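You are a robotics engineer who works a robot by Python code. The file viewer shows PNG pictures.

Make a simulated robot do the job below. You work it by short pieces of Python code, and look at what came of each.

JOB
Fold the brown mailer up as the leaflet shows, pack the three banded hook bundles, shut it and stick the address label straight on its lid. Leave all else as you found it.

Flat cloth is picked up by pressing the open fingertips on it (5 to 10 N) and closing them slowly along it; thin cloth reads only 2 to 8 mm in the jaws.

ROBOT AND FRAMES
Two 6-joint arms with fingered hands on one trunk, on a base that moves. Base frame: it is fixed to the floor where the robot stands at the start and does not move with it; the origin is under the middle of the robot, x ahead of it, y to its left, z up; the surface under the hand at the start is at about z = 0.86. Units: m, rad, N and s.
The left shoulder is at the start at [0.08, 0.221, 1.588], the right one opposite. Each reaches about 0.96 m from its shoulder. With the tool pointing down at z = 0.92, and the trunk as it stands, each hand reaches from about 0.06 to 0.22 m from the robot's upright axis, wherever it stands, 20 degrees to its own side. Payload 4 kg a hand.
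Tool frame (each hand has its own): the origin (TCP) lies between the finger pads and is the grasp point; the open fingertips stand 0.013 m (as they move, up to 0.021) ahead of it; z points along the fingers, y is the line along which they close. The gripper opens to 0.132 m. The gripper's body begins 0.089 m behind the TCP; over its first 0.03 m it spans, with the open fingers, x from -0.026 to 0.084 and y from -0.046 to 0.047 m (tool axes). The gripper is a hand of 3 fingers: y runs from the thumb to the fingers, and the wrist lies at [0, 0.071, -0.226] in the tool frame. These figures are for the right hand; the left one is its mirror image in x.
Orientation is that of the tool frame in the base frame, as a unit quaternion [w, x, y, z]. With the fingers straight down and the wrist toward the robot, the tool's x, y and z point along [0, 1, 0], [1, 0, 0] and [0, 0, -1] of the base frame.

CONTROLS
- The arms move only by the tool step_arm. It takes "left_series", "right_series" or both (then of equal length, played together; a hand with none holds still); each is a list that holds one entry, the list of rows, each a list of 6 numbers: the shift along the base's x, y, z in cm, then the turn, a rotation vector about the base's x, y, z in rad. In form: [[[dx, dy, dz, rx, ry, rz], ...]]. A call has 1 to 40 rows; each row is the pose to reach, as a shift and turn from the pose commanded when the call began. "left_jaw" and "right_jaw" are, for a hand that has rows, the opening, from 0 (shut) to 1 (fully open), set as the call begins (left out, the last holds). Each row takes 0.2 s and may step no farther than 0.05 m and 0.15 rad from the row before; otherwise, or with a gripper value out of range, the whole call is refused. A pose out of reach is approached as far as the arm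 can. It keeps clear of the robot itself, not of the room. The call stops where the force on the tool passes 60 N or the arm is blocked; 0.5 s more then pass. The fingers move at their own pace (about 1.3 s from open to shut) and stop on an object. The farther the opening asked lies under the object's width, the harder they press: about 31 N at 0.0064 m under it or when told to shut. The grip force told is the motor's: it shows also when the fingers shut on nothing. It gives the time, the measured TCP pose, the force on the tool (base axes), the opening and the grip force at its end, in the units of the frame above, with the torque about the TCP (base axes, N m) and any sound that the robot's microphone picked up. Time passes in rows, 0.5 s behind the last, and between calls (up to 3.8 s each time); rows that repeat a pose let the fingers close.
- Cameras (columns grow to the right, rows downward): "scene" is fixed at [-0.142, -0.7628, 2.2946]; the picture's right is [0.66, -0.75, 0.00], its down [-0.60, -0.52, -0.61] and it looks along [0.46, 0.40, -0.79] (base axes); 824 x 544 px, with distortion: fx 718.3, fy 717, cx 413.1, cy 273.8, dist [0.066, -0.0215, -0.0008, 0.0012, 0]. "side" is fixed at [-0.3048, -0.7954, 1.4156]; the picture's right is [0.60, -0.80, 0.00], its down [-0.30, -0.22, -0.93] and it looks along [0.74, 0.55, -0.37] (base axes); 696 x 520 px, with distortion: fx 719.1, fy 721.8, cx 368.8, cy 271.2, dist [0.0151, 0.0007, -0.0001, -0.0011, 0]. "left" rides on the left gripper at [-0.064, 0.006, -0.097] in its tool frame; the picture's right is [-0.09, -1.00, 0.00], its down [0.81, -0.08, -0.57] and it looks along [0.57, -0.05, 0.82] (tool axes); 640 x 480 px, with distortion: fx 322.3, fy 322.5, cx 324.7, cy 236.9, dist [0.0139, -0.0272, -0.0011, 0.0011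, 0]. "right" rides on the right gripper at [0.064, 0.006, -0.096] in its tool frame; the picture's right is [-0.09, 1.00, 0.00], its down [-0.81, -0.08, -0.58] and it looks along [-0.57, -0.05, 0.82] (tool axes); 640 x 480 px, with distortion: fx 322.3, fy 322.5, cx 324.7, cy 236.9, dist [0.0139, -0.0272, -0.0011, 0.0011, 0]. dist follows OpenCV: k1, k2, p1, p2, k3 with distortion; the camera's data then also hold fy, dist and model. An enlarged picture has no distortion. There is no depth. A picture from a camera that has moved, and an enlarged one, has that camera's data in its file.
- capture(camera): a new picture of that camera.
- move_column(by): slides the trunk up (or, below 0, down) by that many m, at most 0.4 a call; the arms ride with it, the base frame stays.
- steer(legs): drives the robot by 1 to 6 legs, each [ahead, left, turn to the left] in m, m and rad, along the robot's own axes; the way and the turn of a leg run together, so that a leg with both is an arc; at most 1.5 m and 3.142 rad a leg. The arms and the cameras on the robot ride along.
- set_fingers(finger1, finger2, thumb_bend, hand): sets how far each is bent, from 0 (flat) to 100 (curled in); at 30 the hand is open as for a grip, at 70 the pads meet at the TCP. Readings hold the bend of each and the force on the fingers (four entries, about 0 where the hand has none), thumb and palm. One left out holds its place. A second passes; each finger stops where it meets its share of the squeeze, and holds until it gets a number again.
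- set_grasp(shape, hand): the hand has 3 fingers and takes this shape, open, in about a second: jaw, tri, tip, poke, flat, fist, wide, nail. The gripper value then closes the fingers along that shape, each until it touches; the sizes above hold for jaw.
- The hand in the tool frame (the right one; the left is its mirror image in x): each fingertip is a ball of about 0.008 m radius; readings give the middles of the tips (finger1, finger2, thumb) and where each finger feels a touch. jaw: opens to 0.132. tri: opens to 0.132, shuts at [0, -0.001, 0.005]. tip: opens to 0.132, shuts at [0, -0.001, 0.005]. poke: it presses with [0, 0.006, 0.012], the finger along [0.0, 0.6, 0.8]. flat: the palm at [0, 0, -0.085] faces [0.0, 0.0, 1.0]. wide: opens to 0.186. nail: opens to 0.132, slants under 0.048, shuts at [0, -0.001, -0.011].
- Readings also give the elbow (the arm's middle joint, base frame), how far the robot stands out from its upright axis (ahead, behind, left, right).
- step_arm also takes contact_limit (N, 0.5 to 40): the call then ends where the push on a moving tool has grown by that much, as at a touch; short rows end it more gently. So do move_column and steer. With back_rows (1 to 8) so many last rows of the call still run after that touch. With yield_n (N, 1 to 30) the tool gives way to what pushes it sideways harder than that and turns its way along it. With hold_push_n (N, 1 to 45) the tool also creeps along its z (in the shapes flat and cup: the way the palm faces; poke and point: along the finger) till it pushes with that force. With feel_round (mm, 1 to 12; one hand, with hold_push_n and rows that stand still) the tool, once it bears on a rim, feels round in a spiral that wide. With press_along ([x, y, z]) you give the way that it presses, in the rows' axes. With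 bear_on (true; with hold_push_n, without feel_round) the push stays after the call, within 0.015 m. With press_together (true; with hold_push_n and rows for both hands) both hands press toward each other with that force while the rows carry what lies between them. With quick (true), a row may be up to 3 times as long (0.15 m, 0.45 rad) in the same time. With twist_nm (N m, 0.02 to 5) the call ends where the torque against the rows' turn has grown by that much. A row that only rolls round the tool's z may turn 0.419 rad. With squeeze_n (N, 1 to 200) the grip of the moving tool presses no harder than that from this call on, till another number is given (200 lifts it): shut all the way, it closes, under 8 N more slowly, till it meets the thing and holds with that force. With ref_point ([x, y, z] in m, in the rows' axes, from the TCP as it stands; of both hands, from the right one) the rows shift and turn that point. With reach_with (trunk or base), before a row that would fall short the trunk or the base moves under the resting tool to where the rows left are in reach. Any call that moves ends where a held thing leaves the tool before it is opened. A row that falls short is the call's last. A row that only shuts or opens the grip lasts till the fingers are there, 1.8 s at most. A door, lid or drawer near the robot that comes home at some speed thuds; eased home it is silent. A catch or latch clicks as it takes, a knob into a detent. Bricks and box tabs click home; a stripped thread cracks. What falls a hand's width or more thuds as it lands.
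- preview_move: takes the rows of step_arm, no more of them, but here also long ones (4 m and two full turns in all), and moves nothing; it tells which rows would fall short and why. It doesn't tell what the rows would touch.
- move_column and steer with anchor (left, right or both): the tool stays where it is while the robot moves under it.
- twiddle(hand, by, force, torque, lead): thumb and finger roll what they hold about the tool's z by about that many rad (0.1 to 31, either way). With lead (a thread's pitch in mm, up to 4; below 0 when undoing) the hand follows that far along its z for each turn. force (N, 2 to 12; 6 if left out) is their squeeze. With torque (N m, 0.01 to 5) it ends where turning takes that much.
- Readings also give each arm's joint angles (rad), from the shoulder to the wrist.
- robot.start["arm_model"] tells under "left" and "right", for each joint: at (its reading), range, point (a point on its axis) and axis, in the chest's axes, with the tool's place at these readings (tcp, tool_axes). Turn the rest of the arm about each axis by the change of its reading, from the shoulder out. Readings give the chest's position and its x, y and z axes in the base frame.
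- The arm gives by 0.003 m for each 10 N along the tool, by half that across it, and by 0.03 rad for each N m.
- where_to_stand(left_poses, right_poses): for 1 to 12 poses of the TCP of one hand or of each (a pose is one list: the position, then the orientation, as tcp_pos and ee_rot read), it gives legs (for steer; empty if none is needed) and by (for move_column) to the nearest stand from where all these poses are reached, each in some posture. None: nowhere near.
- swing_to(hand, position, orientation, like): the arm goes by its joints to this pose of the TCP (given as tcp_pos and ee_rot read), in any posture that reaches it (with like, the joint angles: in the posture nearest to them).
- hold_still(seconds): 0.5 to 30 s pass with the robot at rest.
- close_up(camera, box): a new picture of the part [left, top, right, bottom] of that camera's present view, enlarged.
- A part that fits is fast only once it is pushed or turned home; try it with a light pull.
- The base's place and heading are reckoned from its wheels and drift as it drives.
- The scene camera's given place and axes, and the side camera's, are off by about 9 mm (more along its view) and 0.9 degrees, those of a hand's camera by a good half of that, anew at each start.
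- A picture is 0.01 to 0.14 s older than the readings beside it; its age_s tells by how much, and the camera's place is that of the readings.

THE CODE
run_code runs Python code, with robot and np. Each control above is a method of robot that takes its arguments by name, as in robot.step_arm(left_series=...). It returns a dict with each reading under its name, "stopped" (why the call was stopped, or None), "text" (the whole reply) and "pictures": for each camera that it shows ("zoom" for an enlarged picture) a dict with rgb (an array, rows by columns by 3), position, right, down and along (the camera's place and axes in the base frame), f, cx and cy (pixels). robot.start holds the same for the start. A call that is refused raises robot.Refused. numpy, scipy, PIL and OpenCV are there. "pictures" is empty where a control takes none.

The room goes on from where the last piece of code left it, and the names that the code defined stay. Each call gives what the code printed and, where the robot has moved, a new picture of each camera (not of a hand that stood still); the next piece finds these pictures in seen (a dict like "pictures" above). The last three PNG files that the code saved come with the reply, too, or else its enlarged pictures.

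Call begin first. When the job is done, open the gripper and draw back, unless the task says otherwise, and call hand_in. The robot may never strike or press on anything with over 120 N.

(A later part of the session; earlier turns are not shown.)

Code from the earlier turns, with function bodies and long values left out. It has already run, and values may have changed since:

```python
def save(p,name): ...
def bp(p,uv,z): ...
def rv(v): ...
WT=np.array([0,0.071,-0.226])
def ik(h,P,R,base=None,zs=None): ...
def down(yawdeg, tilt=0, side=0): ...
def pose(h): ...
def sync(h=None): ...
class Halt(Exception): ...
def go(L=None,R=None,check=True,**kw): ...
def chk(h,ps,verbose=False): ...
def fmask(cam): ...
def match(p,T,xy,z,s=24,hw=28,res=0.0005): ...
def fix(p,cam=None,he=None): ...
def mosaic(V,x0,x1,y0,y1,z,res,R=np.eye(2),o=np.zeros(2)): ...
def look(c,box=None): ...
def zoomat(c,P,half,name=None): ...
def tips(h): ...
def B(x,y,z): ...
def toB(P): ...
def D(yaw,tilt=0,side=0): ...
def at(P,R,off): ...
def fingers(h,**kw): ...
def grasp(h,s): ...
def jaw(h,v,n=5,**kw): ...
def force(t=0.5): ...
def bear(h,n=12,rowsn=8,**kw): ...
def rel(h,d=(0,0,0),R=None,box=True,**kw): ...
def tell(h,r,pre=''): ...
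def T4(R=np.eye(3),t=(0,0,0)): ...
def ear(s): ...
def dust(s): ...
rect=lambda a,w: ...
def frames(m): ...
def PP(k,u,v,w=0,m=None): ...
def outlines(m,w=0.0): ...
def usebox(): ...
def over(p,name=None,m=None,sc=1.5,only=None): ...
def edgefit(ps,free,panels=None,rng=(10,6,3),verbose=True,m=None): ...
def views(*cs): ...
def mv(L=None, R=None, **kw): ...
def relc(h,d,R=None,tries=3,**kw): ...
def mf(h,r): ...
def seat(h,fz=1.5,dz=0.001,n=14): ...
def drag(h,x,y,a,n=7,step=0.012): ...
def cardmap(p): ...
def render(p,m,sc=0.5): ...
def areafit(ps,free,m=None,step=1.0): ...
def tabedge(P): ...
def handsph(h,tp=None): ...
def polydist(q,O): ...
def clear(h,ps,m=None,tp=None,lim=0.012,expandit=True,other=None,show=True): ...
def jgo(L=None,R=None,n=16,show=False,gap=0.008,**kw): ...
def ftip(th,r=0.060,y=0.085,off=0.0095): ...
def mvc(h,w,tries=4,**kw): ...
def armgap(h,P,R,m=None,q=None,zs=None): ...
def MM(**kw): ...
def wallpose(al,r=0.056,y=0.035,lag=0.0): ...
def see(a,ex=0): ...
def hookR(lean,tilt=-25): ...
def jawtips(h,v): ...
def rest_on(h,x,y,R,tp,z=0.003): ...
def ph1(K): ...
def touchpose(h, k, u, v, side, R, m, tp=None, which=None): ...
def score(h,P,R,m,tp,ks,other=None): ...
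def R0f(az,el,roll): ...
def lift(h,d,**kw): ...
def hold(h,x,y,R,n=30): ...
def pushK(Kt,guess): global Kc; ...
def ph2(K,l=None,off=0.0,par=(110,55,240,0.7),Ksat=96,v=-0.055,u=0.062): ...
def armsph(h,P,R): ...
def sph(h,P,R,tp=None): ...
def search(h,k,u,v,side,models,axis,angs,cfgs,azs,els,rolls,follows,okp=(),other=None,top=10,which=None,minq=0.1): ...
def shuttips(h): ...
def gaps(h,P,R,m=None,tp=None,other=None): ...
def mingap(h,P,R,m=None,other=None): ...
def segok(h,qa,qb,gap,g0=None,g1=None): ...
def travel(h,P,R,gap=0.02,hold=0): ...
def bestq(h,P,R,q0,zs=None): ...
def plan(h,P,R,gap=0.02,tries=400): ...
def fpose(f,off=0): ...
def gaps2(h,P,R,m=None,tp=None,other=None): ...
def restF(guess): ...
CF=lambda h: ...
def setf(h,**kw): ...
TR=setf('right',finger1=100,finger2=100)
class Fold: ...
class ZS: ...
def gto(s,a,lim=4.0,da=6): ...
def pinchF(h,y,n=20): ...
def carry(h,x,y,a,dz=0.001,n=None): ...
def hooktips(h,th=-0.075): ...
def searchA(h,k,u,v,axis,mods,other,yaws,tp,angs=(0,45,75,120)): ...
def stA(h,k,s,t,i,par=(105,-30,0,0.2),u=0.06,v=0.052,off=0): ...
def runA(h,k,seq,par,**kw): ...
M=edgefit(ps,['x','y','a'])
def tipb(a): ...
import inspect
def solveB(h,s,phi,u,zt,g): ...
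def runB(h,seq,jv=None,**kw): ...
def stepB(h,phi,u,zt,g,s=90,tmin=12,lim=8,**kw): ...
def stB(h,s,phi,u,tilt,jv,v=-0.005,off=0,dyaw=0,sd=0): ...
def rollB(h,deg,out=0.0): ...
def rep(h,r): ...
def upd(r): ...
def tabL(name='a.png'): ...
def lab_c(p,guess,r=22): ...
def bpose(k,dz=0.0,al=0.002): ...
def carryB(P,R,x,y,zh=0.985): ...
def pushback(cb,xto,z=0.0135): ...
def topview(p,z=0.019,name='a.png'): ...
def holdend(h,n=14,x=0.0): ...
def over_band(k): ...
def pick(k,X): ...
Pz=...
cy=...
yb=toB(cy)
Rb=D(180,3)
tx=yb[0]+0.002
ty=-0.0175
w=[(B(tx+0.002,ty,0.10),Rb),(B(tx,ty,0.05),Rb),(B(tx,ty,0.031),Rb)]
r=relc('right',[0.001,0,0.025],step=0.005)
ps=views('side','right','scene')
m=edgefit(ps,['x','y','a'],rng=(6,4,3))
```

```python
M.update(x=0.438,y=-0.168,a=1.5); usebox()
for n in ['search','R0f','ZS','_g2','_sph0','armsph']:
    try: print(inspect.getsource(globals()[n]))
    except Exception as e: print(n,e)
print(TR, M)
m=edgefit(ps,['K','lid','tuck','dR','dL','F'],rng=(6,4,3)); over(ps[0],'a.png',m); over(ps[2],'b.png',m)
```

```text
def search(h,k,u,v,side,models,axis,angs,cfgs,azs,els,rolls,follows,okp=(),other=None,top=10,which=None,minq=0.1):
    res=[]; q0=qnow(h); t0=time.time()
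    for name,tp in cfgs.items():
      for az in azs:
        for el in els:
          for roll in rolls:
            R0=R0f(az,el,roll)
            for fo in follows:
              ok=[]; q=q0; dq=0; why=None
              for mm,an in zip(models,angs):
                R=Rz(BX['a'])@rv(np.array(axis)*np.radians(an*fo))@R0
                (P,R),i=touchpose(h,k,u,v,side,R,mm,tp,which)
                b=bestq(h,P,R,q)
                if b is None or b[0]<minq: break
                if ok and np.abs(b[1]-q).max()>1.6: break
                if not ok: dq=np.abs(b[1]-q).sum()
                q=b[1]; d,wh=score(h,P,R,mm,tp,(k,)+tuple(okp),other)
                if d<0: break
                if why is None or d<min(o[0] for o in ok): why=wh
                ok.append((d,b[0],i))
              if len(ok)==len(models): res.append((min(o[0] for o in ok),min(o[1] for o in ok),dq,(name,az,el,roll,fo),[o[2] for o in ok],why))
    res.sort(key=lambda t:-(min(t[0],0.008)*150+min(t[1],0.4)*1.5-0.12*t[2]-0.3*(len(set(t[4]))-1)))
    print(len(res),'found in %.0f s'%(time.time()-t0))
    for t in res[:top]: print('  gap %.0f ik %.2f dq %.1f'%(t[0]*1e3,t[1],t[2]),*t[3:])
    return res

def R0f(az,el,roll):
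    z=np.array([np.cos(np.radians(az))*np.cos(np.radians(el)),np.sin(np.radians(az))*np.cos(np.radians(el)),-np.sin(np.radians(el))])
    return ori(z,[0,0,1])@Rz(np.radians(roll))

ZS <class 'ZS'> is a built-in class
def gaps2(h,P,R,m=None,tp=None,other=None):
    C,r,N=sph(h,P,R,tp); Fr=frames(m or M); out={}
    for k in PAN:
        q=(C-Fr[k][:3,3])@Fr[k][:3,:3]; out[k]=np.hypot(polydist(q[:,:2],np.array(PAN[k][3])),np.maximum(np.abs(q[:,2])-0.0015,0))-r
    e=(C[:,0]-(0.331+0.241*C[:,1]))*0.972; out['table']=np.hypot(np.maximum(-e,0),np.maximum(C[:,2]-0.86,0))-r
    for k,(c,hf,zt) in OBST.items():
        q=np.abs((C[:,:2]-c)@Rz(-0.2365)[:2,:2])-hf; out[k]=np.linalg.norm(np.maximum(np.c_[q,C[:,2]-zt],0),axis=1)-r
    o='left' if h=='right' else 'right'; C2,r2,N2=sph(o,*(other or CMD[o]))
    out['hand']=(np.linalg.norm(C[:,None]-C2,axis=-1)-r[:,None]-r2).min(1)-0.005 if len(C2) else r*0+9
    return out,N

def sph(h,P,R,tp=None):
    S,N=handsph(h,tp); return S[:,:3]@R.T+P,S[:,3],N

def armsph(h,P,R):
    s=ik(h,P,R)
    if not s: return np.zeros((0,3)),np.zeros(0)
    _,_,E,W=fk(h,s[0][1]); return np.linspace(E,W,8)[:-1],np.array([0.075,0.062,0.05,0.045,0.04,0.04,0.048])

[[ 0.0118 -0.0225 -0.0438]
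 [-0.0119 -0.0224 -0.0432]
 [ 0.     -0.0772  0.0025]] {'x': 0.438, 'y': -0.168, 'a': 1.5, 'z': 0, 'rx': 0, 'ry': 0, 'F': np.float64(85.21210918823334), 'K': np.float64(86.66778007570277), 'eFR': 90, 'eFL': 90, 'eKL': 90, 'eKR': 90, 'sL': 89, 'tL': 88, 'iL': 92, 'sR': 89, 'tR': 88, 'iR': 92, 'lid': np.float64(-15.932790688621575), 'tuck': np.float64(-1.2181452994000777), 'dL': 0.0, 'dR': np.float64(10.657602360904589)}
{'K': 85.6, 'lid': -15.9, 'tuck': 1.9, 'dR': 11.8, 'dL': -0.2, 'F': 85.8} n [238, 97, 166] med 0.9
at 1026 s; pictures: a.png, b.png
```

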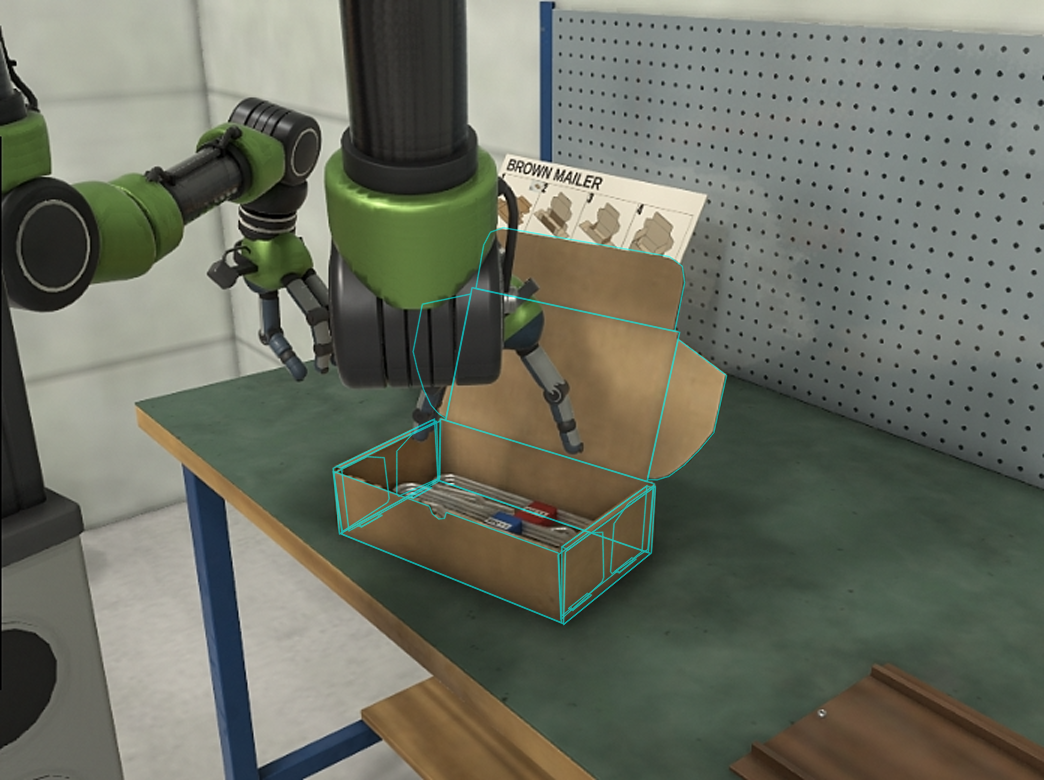

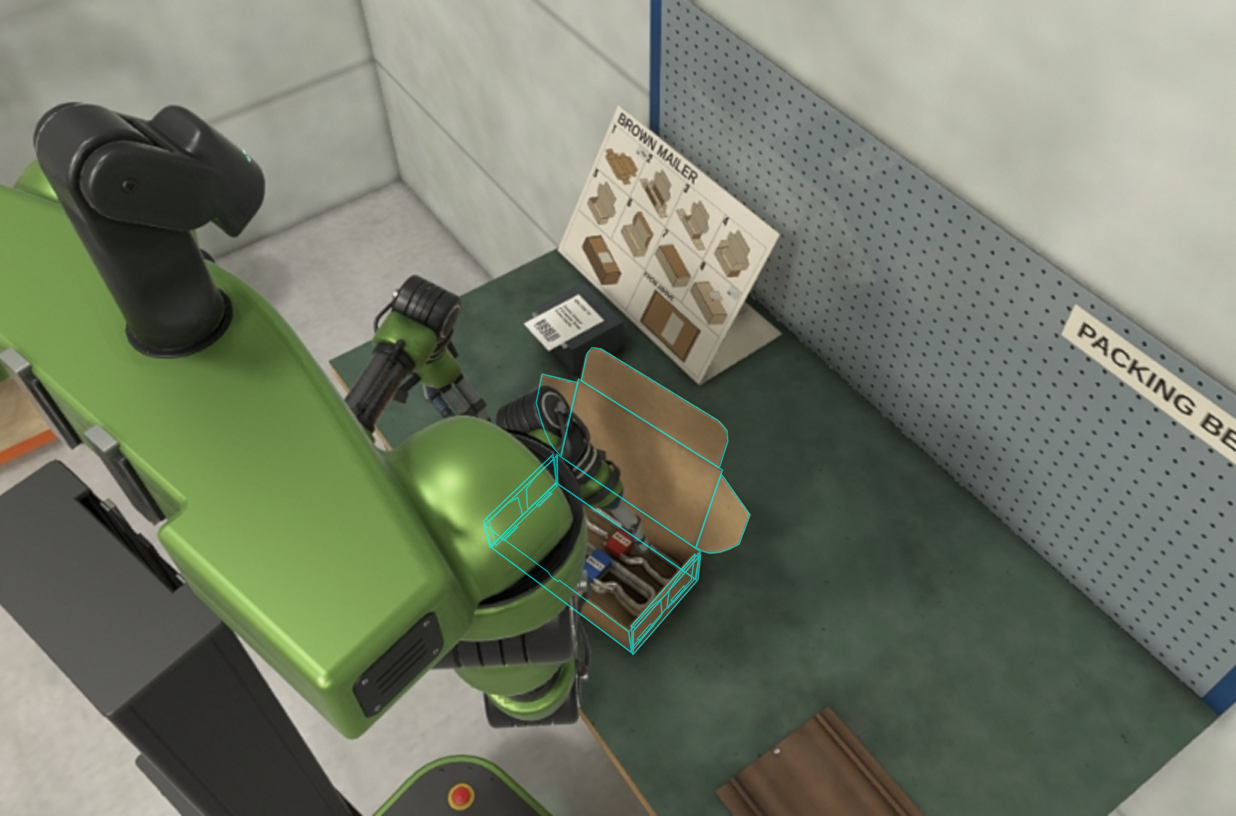

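```python
M.update(K=86,lid=-16,tuck=1,dR=11.5,F=85.5)
angs=[0,30,60,98]; mods=[MM(K=87,lid=-3,tuck=a) for a in angs]
TRL=TR*[-1,1,1]
far={'left':(np.array([0.4,0.3,1.1]),down(-90)),'right':(np.array([0.4,-0.7,1.1]),down(90))}
rl=search('left','lid',0.128,0.11,+1,mods,(0,-1,0),[0]*4,{'rod':TRL,'shut':jawtips('left',0)},(-90,-70,-50,-30),(0,15,30,45),range(0,360,45),(0,),other=far['right'],top=10)
rr=search('right','tuck',0.055,-0.085,-1,mods,(0,-1,0),angs,{'rod':TR,'shut':jawtips('right',0),'open':jawtips('right',0.6)},(50,70,90,110),(0,20,40,60),range(0,360,45),(0,0.5),other=far['left'],top=14)
```

```text
28 found in 3 s
  gap 10 ik 0.41 dq 6.3 ('rod', -50, 15, 180, 0) [2, 2, 2, 2] tuck:th_m
  gap 10 ik 0.40 dq 6.4 ('rod', -30, 15, 180, 0) [2, 2, 2, 2] tuck:th_m
  gap 5 ik 0.74 dq 2.7 ('rod', -70, 0, 45, 0) [2, 2, 2, 2] tuck:th_m
  gap 8 ik 0.69 dq 7.1 ('rod', -70, 15, 135, 0) [2, 2, 2, 2] tuck:th_m
  gap 9 ik 0.49 dq 7.3 ('rod', -70, 0, 135, 0) [2, 2, 2, 2] lid:th_m
  gap 4 ik 0.37 dq 1.8 ('rod', -70, 0, 0, 0) [2, 2, 2, 2] tuck:th_m
  gap 8 ik 0.42 dq 7.5 ('rod', -50, 15, 135, 0) [2, 2, 2, 2] tuck:th_m
  gap 3 ik 0.56 dq 2.5 ('rod', -90, 0, 45, 0) [2, 2, 2, 2] dL:th_m
  gap 3 ik 0.56 dq 3.2 ('rod', -30, 0, 315, 0) [2, 2, 2, 2] tuck:th_m
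  gap 9 ik 0.32 dq 8.1 ('rod', -70, 0, 90, 0) [2, 2, 2, 2] tuck:th_m
4 found in 3 s
  gap 3 ik 0.13 dq 5.6 ('shut', 70, 60, 135, 0.5) [1, 1, 1, 1] tuck:f2_m
  gap 3 ik 0.12 dq 5.6 ('shut', 70, 60, 135, 0) [1, 1, 1, 1] tuck:f2_m
  gap 2 ik 0.24 dq 3.5 ('open', 110, 20, 0, 0.5) [0, 0, 2, 2] tuck:f1_m
  gap 1 ik 0.16 dq 2.6 ('open', 110, 40, 0, 0.5) [0, 0, 0, 2] tuck:f1_m
at 1026 s; pictures: none, as the robot has not moved
```

```python
def pinchpose(h,k,u,v,m,beta,sgn,lag=0.0,side=None):
    # tool z lies in the panel: beta=90 from the free edge, 0 from the hand's own side; sgn=+1: fingers on the inner face
    Fr=frames(m)[k]; U,V,N=Fr[:3,0],Fr[:3,1],Fr[:3,2]; s=(1 if h=='right' else -1) if side is None else side
    z=np.cos(np.radians(beta))*V*s-np.sin(np.radians(beta))*U; y=N*sgn
    R=rv(V*np.radians(lag))@np.c_[np.cross(y,z),y,z]
    return at((Fr@[u,v,0,1])[:3],R,[0,0,0.0045])
mods=[MM(),MM(K=88,lid=-2,tuck=10),MM(K=88,lid=-6,tuck=40),MM(K=88,lid=-8,tuck=70),MM(K=88,lid=-8,tuck=98)]
res=[]
for h in ('right','left'):
  s=1 if h=='right' else -1; o='left' if h=='right' else 'right'
  for beta in (0,15,30,45,60,75,90):
    for v in ((-0.1,) if beta<60 else (-0.1,-0.05,0)):
      for sgn in (1,-1):
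        q=None; ok=[]
        for mm in mods:
            P,R=pinchpose(h,'tuck',0.05,v*s,mm,beta,sgn); ss=ik(h,P,R)
            ss=[t for t in ss if t[1][4]<0]
            if not ss: break
            g=gaps(h,P,R,mm,jawtips(h,0.03),far[o]); g.pop('tuck'); k=min(g,key=lambda k:g[k][0])
            ok.append((ss[0][0],ss[0][1],g[k][0],k,(P+R@WT)[0]))
        if len(ok)==len(mods) and min(x[0] for x in ok)>-0.05: print(h,beta,v,sgn,'ik',[round(x[0],2) for x in ok],'q4',[round(x[1][4],1) for x in ok],'q3',[round(x[1][3],1) for x in ok],'q5',[round(x[1][5],1) for x in ok],'gap %.0f'%(1e3*min(x[2] for x in ok)),'wx %.2f'%min(x[4] for x in ok))
```

```text
right 15 -0.1 1 ik [0.18, -0.01, 0.65, 0.6, 0.16] q4 [np.float64(-1.2), np.float64(-1.1), np.float64(-1.1), np.float64(-1.4), np.float64(-1.8)] q3 [np.float64(1.1), np.float64(1.4), np.float64(1.8), np.float64(2.1), np.float64(2.2)] q5 [np.float64(-2.8), np.float64(3.0), np.float64(2.4), np.float64(1.7), np.float64(1.2)] gap 19 wx 0.42
right 45 -0.1 1 ik [0.25, 0.01, 0.4, 0.71, 0.36] q4 [np.float64(-1.4), np.float64(-1.1), np.float64(-0.7), np.float64(-0.8), np.float64(-1.4)] q3 [np.float64(0.6), np.float64(0.7), np.float64(1.2), np.float64(2.2), np.float64(2.5)] q5 [np.float64(-2.7), np.float64(-3.0), np.float64(2.6), np.float64(1.4), np.float64(0.8)] gap 30 wx 0.33
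right 60 -0.1 1 ik [0.23, 0.12, 0.0, 0.38, 0.04] q4 [np.float64(-1.5), np.float64(-1.2), np.float64(-0.5), np.float64(-0.4), np.float64(-1.2)] q3 [np.float64(0.4), np.float64(0.4), np.float64(0.6), np.float64(2.5), np.float64(2.8)] q5 [np.float64(-2.8), np.float64(-2.9), np.float64(3.0), np.float64(0.9), np.float64(0.4)] gap 32 wx 0.30
right 75 -0.05 1 ik [0.26, 0.3, 0.47, 0.69, 0.02] q4 [np.float64(-1.5), np.float64(-1.2), np.float64(-0.6), np.float64(-0.5), np.float64(-1.2)] q3 [np.float64(0.1), np.float64(-0.1), np.float64(-0.4), np.float64(-2.2), np.float64(-2.8)] q5 [np.float64(-2.7), np.float64(-2.7), np.float64(-2.5), np.float64(-0.9), np.float64(-0.3)] gap 35 wx 0.27
right 75 0 1 ik [0.34, 0.41, 0.53, 0.77, 0.14] q4 [np.float64(-1.5), np.float64(-1.2), np.float64(-0.7), np.float64(-0.6), np.float64(-1.2)] q3 [np.float64(0.1), np.float64(-0.2), np.float64(-0.6), np.float64(-2.0), np.float64(-2.7)] q5 [np.float64(-2.7), np.float64(-2.6), np.float64(-2.3), np.float64(-1.0), np.float64(-0.5)] gap 35 wx 0.27
right 90 -0.1 1 ik [0.11, 0.2, 0.45, 0.69, 0.25] q4 [np.float64(-1.6), np.float64(-1.3), np.float64(-0.8), np.float64(-0.7), np.float64(-1.3)] q3 [np.float64(-0.1), np.float64(-0.3), np.float64(-0.7), np.float64(-1.9), np.float64(-2.6)] q5 [np.float64(-2.9), np.float64(-2.8), np.float64(-2.4), np.float64(-1.2), np.float64(-0.6)] gap 38 wx 0.26
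right 90 -0.05 1 ik [0.19, 0.3, 0.52, 0.76, 0.34] q4 [np.float64(-1.6), np.float64(-1.4), np.float64(-0.9), np.float64(-0.8), np.float64(-1.4)] q3 [np.float64(-0.1), np.float64(-0.4), np.float64(-0.8), np.float64(-1.9), np.float64(-2.5)] q5 [np.float64(-2.8), np.float64(-2.7), np.float64(-2.3), np.float64(-1.3), np.float64(-0.7)] gap 38 wx 0.26
right 90 0 1 ik [0.27, 0.39, 0.61, 0.84, 0.41] q4 [np.float64(-1.6), np.float64(-1.4), np.float64(-1.0), np.float64(-0.9), np.float64(-1.4)] q3 [np.float64(-0.2), np.float64(-0.4), np.float64(-0.9), np.float64(-1.8), np.float64(-2.5)] q5 [np.float64(-2.7), np.float64(-2.6), np.float64(-2.2), np.float64(-1.4), np.float64(-0.8)] gap 38 wx 0.26
left 15 -0.1 1 ik [0.14, 0.02, 0.62, 0.49, 0.07] q4 [np.float64(-1.2), np.float64(-1.2), np.float64(-1.2), np.float64(-1.5), np.float64(-1.9)] q3 [np.float64(1.1), np.float64(1.4), np.float64(1.8), np.float64(2.1), np.float64(2.2)] q5 [np.float64(-2.9), np.float64(3.0), np.float64(2.4), np.float64(1.8), np.float64(1.2)] gap 19 wx 0.40
left 60 -0.1 1 ik [0.16, 0.0, 0.23, 0.64, 0.19] q4 [np.float64(-1.5), np.float64(-1.2), np.float64(-0.6), np.float64(-0.6), np.float64(-1.3)] q3 [np.float64(0.4), np.float64(0.5), np.float64(0.8), np.float64(2.2), np.float64(2.7)] q5 [np.float64(-2.8), np.float64(-3.0), np.float64(2.8), np.float64(1.2), np.float64(0.6)] gap 32 wx 0.29
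left 60 -0.05 1 ik [0.25, 0.13, -0.03, 0.3, 0.01] q4 [np.float64(-1.5), np.float64(-1.2), np.float64(-0.5), np.float64(-0.4), np.float64(-1.2)] q3 [np.float64(0.4), np.float64(0.3), np.float64(0.6), np.float64(2.6), np.float64(2.9)] q5 [np.float64(-2.8), np.float64(-2.9), np.float64(3.0), np.float64(0.8), np.float64(0.3)] gap 32 wx 0.29
left 75 0 1 ik [0.28, 0.32, 0.45, 0.69, 0.06] q4 [np.float64(-1.5), np.float64(-1.3), np.float64(-0.7), np.float64(-0.5), np.float64(-1.2)] q3 [np.float64(0.1), np.float64(-0.1), np.float64(-0.5), np.float64(-2.1), np.float64(-2.8)] q5 [np.float64(-2.7), np.float64(-2.7), np.float64(-2.4), np.float64(-0.9), np.float64(-0.4)] gap 35 wx 0.27
left 90 -0.1 1 ik [0.04, 0.11, 0.38, 0.63, 0.15] q4 [np.float64(-1.6), np.float64(-1.3), np.float64(-0.7), np.float64(-0.6), np.float64(-1.3)] q3 [np.float64(-0.1), np.float64(-0.2), np.float64(-0.6), np.float64(-2.1), np.float64(-2.7)] q5 [np.float64(-3.0), np.float64(-2.9), np.float64(-2.6), np.float64(-1.1), np.float64(-0.5)] gap 38 wx 0.26
left 90 -0.05 1 ik [0.12, 0.22, 0.43, 0.68, 0.28] q4 [np.float64(-1.6), np.float64(-1.4), np.float64(-0.8), np.float64(-0.7), np.float64(-1.3)] q3 [np.float64(-0.1), np.float64(-0.3), np.float64(-0.7), np.float64(-1.9), np.float64(-2.6)] q5 [np.float64(-2.9), np.float64(-2.8), np.float64(-2.4), np.float64(-1.3), np.float64(-0.6)] gap 38 wx 0.26
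left 90 0 1 ik [0.21, 0.32, 0.5, 0.75, 0.37] q4 [np.float64(-1.6), np.float64(-1.4), np.float64(-0.9), np.float64(-0.9), np.float64(-1.4)] q3 [np.float64(-0.1), np.float64(-0.4), np.float64(-0.9), np.float64(-1.8), np.float64(-2.5)] q5 [np.float64(-2.8), np.float64(-2.7), np.float64(-2.3), np.float64(-1.4), np.float64(-0.8)] gap 38 wx 0.26
at 1026 s; pictures: none, as the robot has not moved
```

```python
jaw('right',0.3,4)
P,R=pinchpose('right','tuck',0.054,0,M,90,1); Pa=P-R[:,2]*0.045
print(P,ik('right',Pa,R)[:1])
travel('right',Pa,R,gap=0.015); sync('right'); go(R=(Pa,R),quiet=True,hold=1)
ps=views('side','scene','right')
m=edgefit(ps,['lid','tuck','K'],rng=(6,4,3)); over(ps[0],'a.png',m); over(ps[2],'b.png',m)
```

```text
[ 0.5898 -0.164   1.1326] [(0.25170046566934534, array([-0.4573,  0.6551,  1.3159, -0.149 , -1.634 , -2.7503]))]
{'lid': -15.5, 'tuck': -1.8, 'K': 85.9} n [291, 175, 150] med 0.58
at 1032 s; pictures: scene, right, side, a.png, b.png
```

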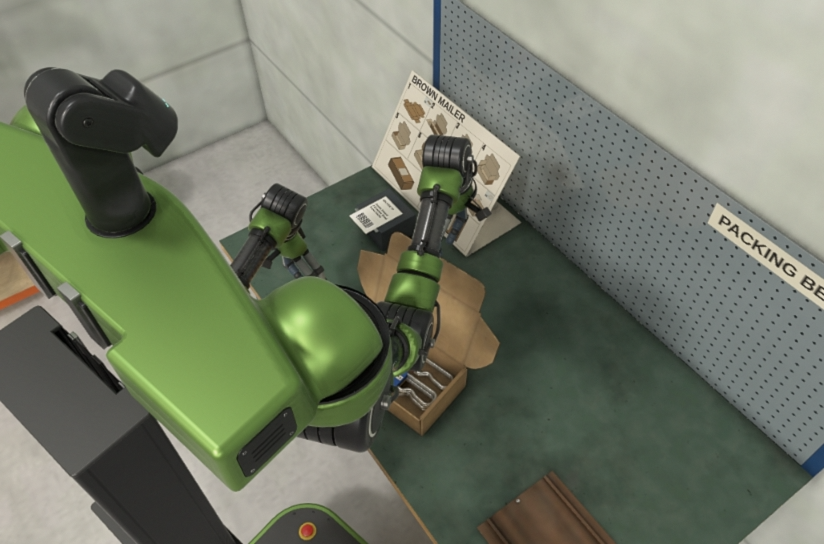

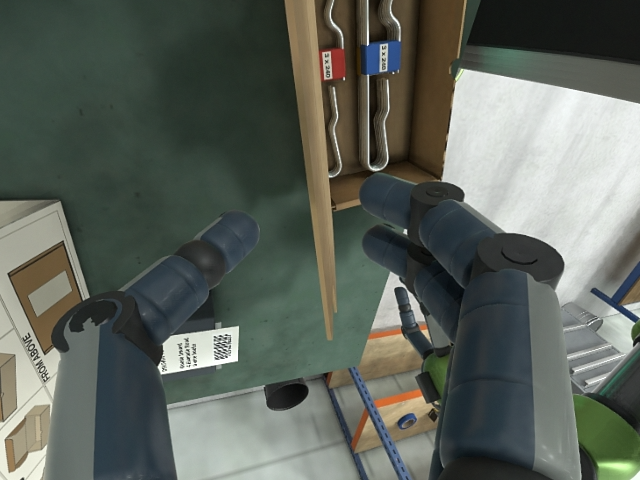

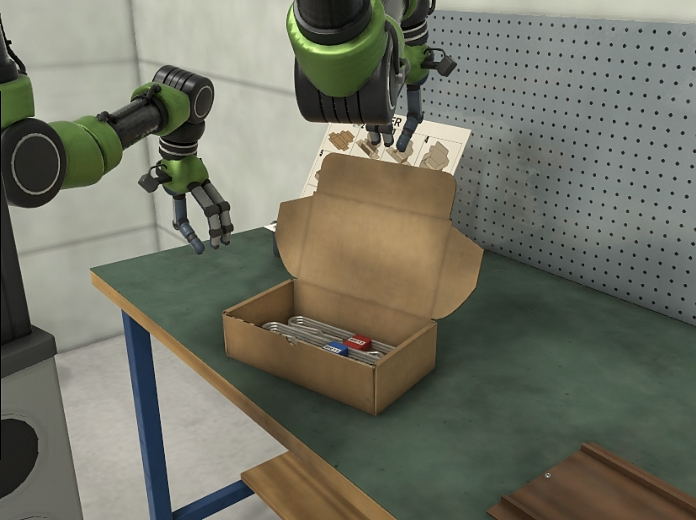

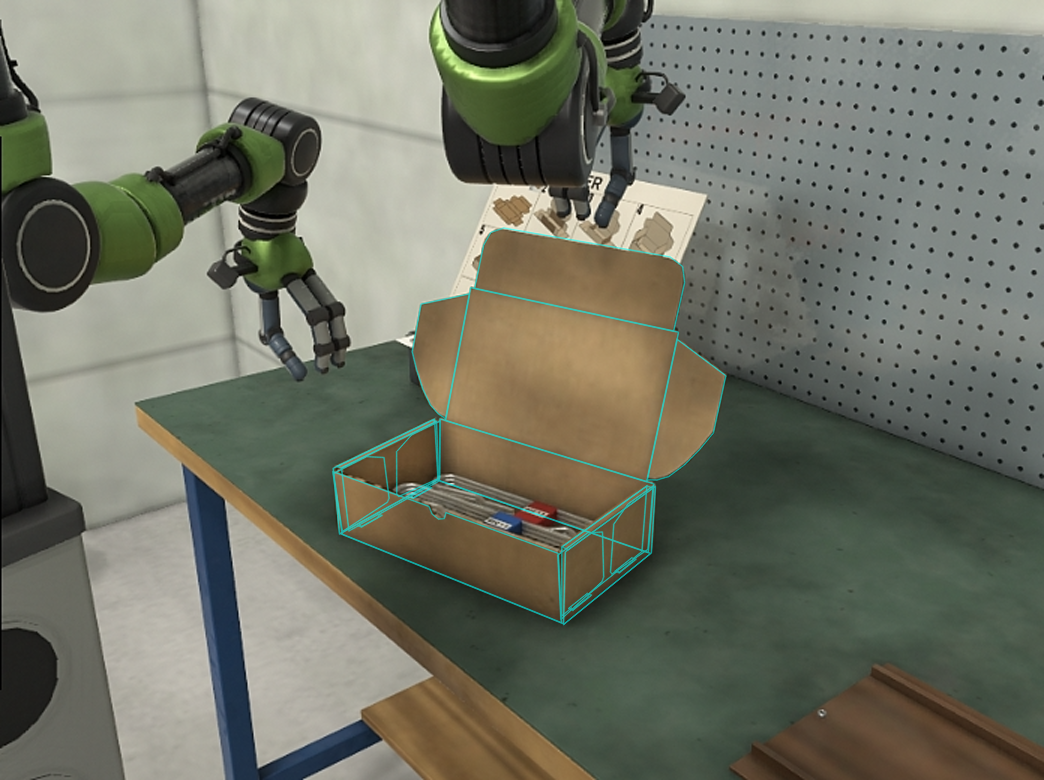

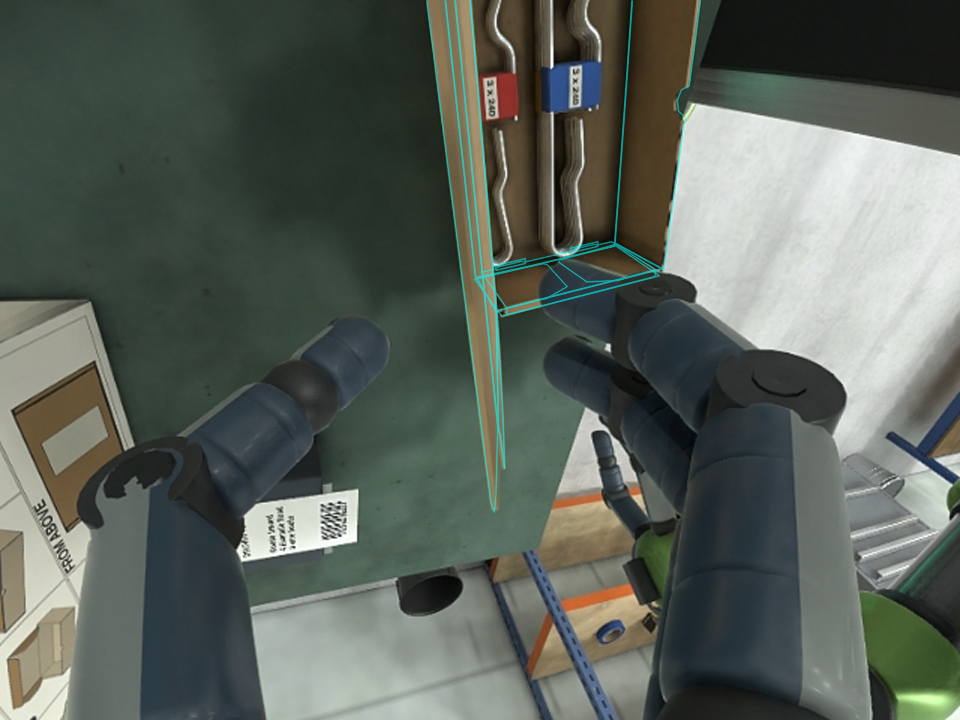

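```python
M.update(lid=-15.5,tuck=-1.5,K=86)
UP=0.054
P,R=pinchpose('right','tuck',UP,0,M,90,1)
go(R=(P,R),step=0.012,quiet=True,hold=1)
r=jaw('right',0.0,6,squeeze_n=200); rep('right',r)
def tuckto(seq,lim=16):
    ws=[pinchpose('right','tuck',UP,0,MM(K=k,lid=l,tuck=t),90,1,lag=lg) for k,l,t,lg in seq]
    if not chk('right',ws): raise Halt('ik')
    r=mvc('right',ws,step=0.01,rstep=0.06,hold=2,contact_limit=lim); rep('right',r)
    k,l,t,_=seq[-1]; return MM(K=k,lid=l,tuck=t),r
mm,r=tuckto([(88,-8,2,0),(89,0,6,0)])
mm,r=tuckto([(89,-1,15,0),(89,-2,25,0),(89,-3,35,0),(89,-4,45,0)])
ps=views('side','scene','right')
m=edgefit(ps,['lid','tuck','K'],m=mm,rng=(12,6,3)); over(ps[0],'a.png',m); over(ps[2],'b.png',m)
```

```text
op 0.0002 F [-0.2  0.   0.1] T [0.01, 0.06, 0.02] [13.5, 17.0, 0.1, 0.0, 30.0, 0.0]  
op 0.0002 F [ 0.3 -0.7 -0.7] T [0.02, 0.1, 0.04] [14.1, 16.7, 0.1, 0.0, 30.8, 0.0]  
op 0.0002 F [-2.2 -1.8 13.9] T [0.02, 0.06, 0.09] [12.3, 19.3, 0.0, 0.1, 34.8, 0.0]  
{'lid': 5.4, 'tuck': 20.8, 'K': 86.6} n [167, 167, 100] med 0.75
at 1044 s; pictures: scene, right, side, a.png, b.png
```

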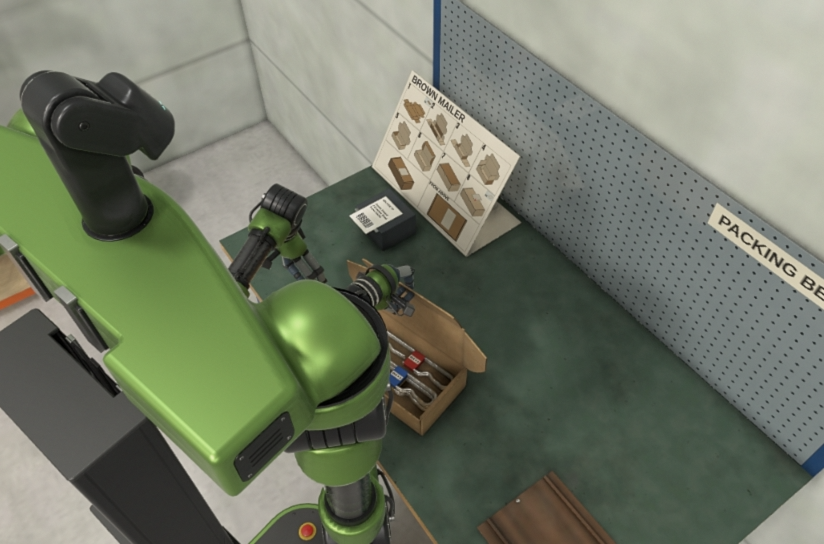

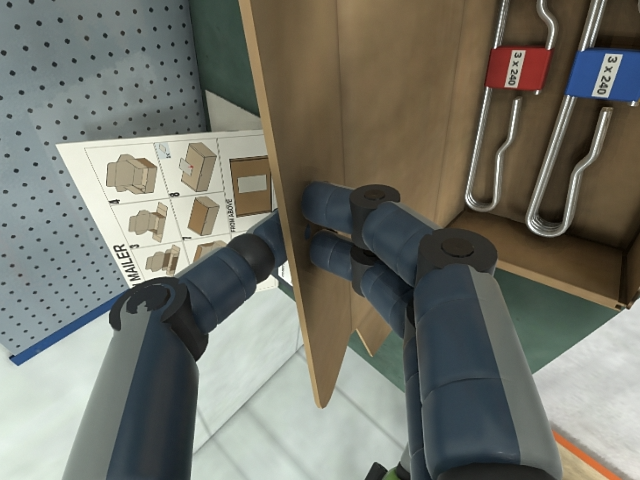

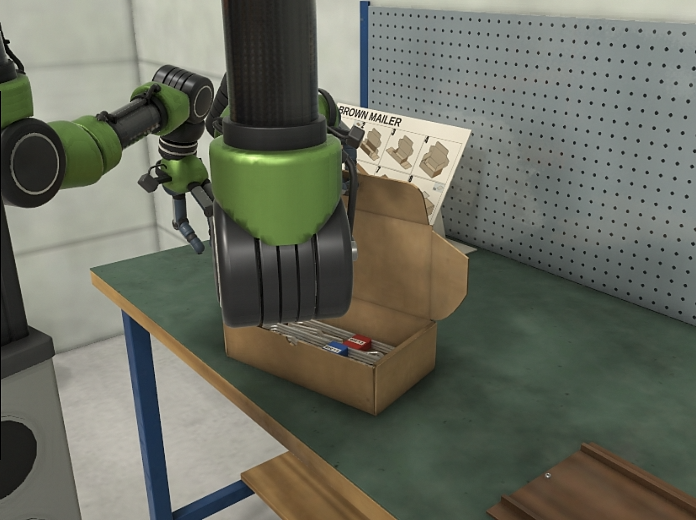

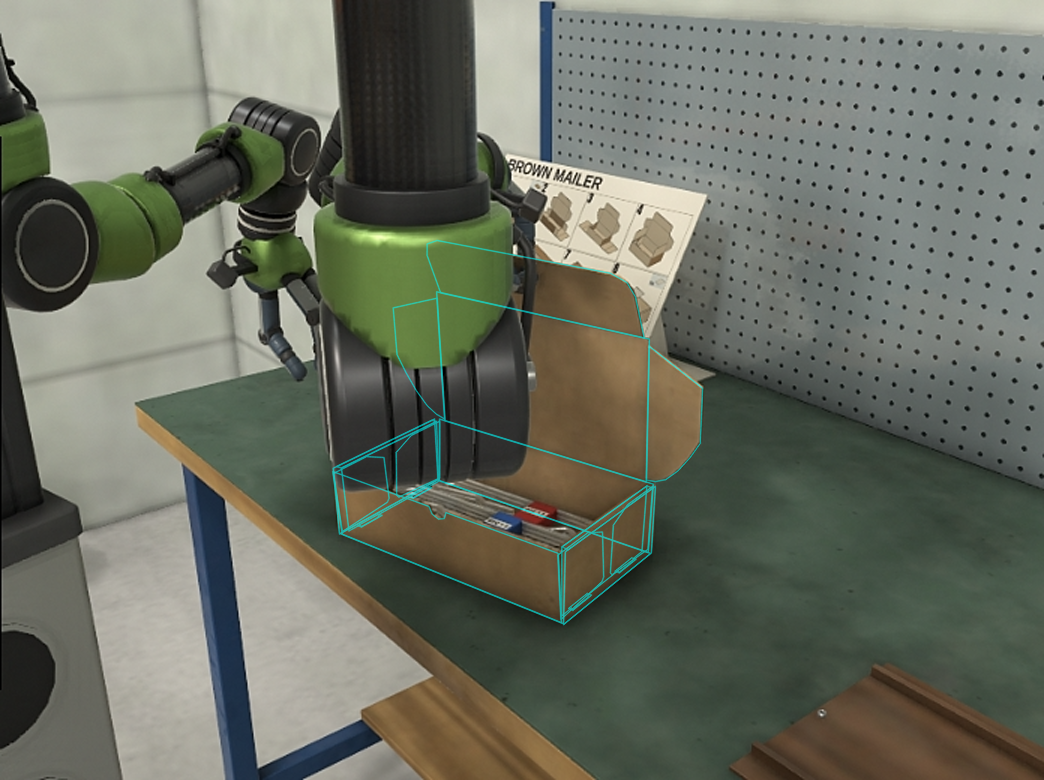

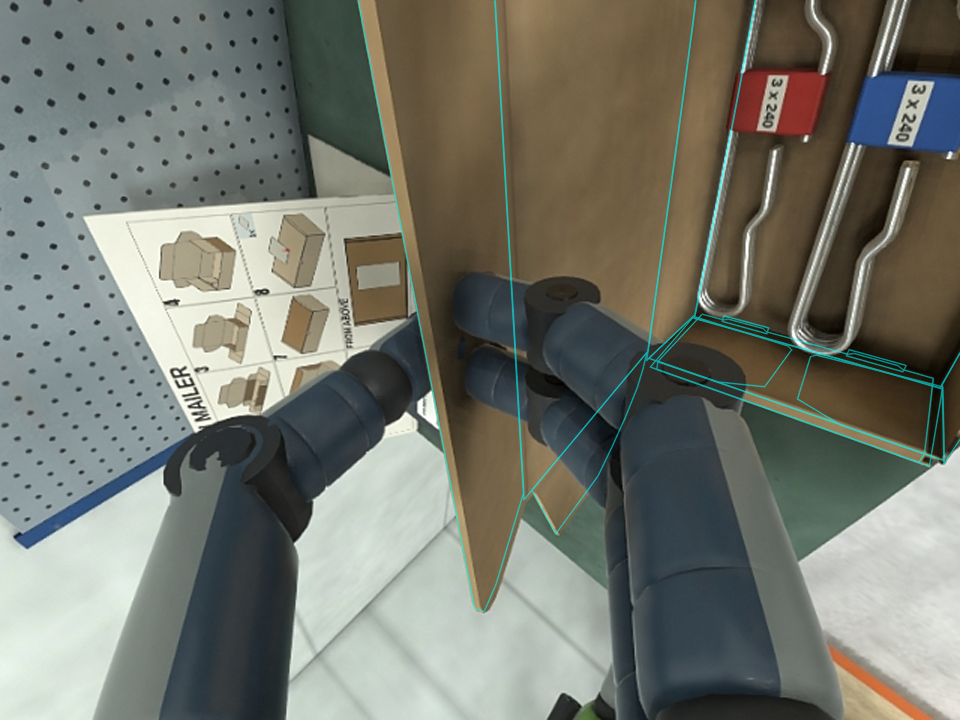

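```python
mm,r=tuckto([(88,-3,53,12),(88,-4,61,12),(88,-4,70,10)],lim=8)
ps=views('side','scene','right')
m=edgefit(ps,['lid','tuck','K'],m=MM(K=87,lid=0,tuck=58),rng=(14,6,3)); over(ps[0],'a.png',m); over(ps[2],'b.png',m)
```

```text
op 0.0002 F [-1.8 -1.1  8.1] T [0.0, -0.05, 0.01] [13.1, 16.6, 0.0, 0.0, 35.5, 0.0]  
{'lid': 2.1, 'tuck': 61.4, 'K': 85.1} n [162, 171, 105] med 0.65
at 1046 s; pictures: scene, right, side, a.png, b.png
```

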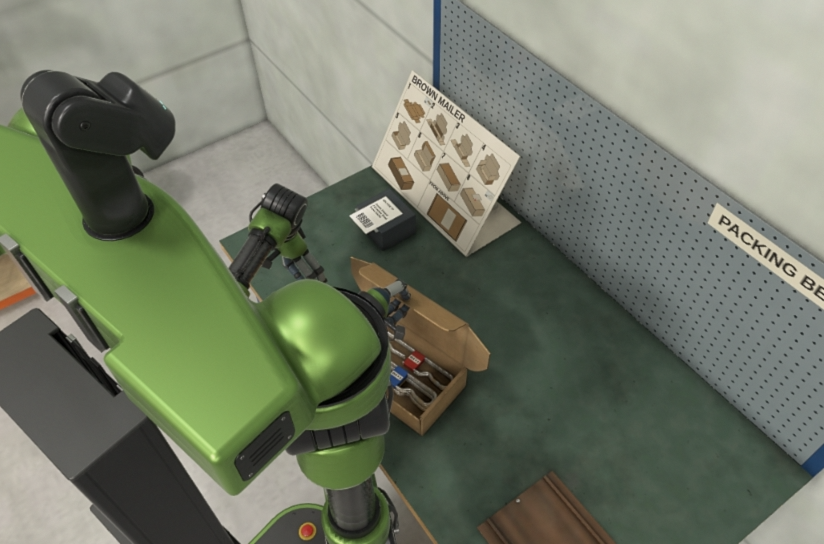

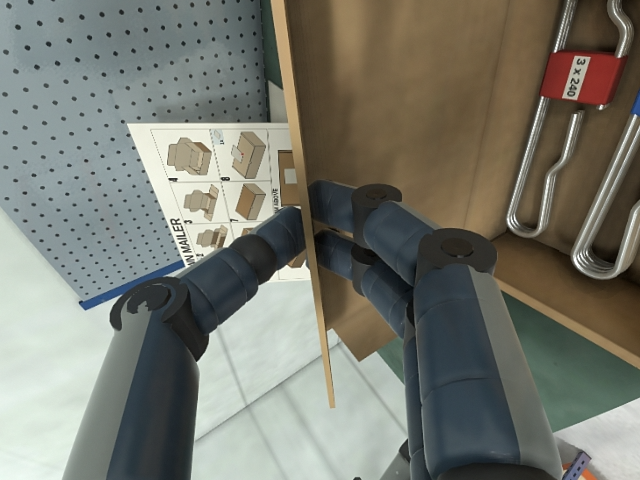

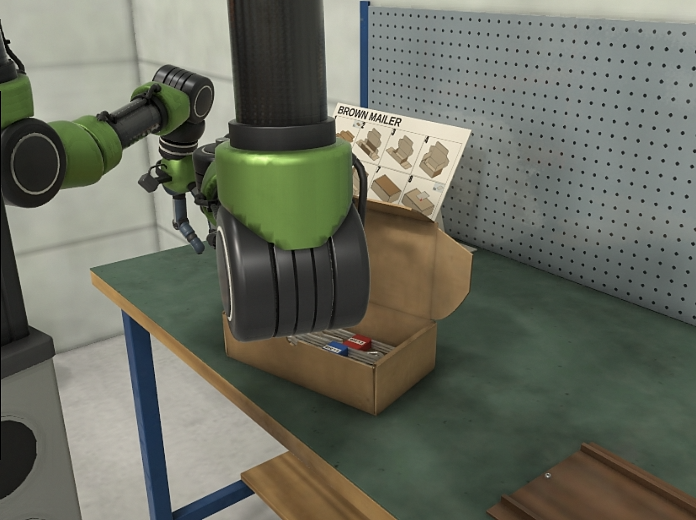

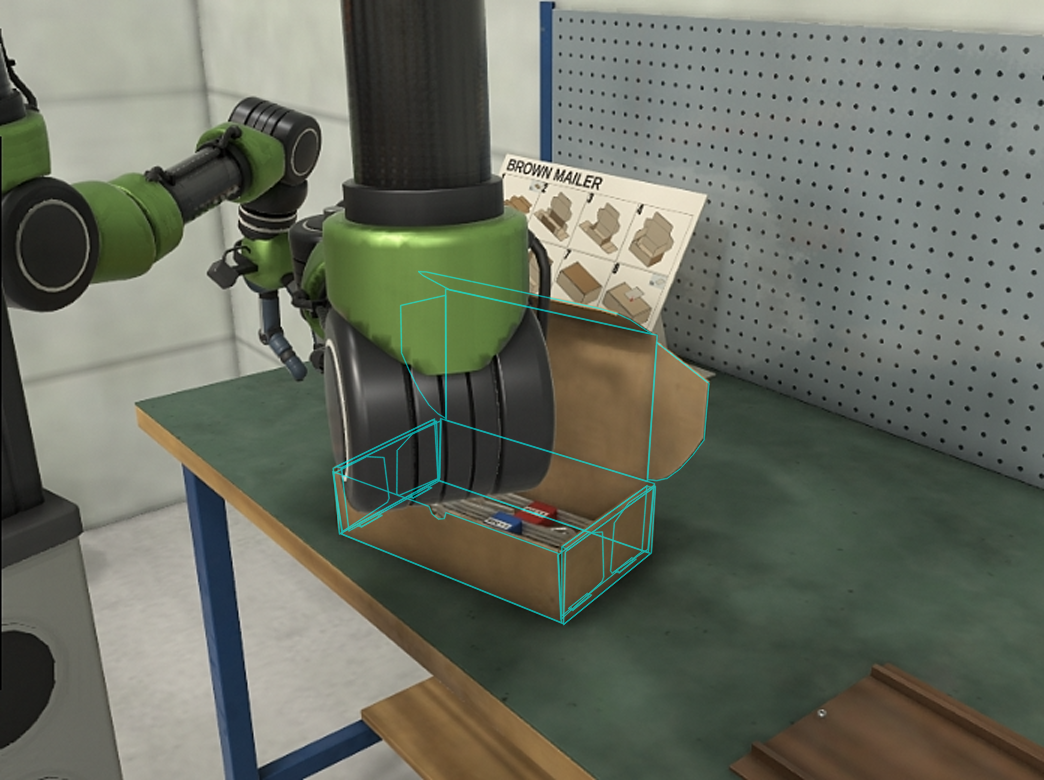

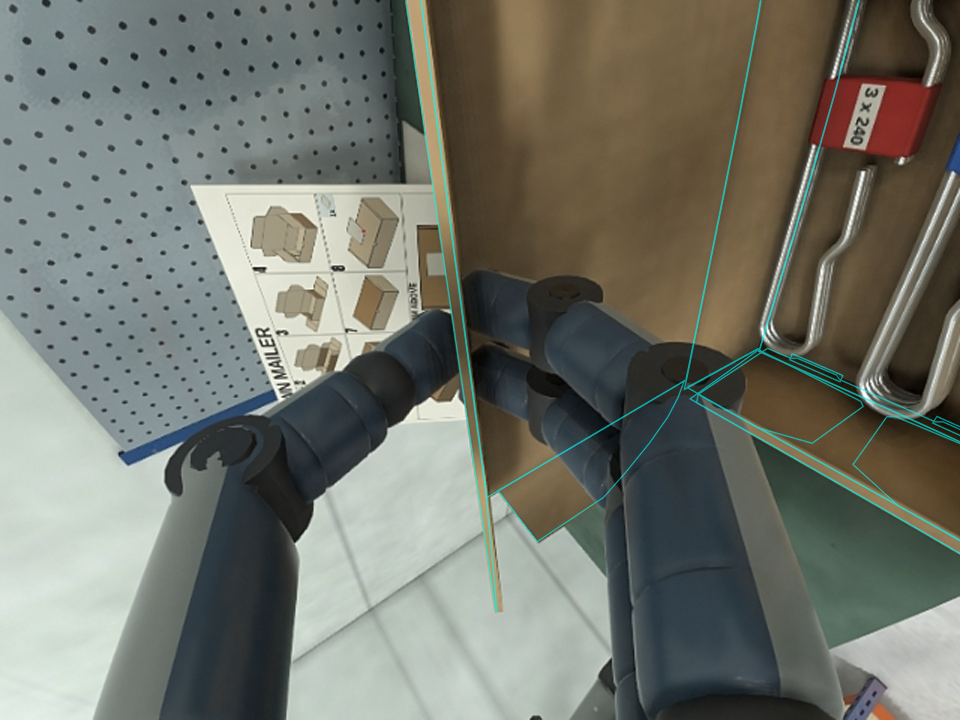

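```python
mm,r=tuckto([(87,-4,80,12),(86,-4,90,15),(86,-4,100,18)],lim=8)
ps=views('side','scene','right')
m=edgefit(ps,['lid','tuck','K'],m=MM(K=85.5,lid=-1,tuck=94),rng=(14,6,3)); over(ps[0],'a.png',m); over(ps[2],'b.png',m)
```

```text
op 0.0002 F [-1.6 -1.2  6.3] T [-0.03, -0.07, 0.01] [14.6, 15.6, 0.0, 0.1, 36.4, 0.0]  
{'lid': -3.2, 'tuck': 98.5, 'K': 85.7} n [175, 181, 105] med 0.53
at 1048 s; pictures: scene, right, side, a.png, b.png
```

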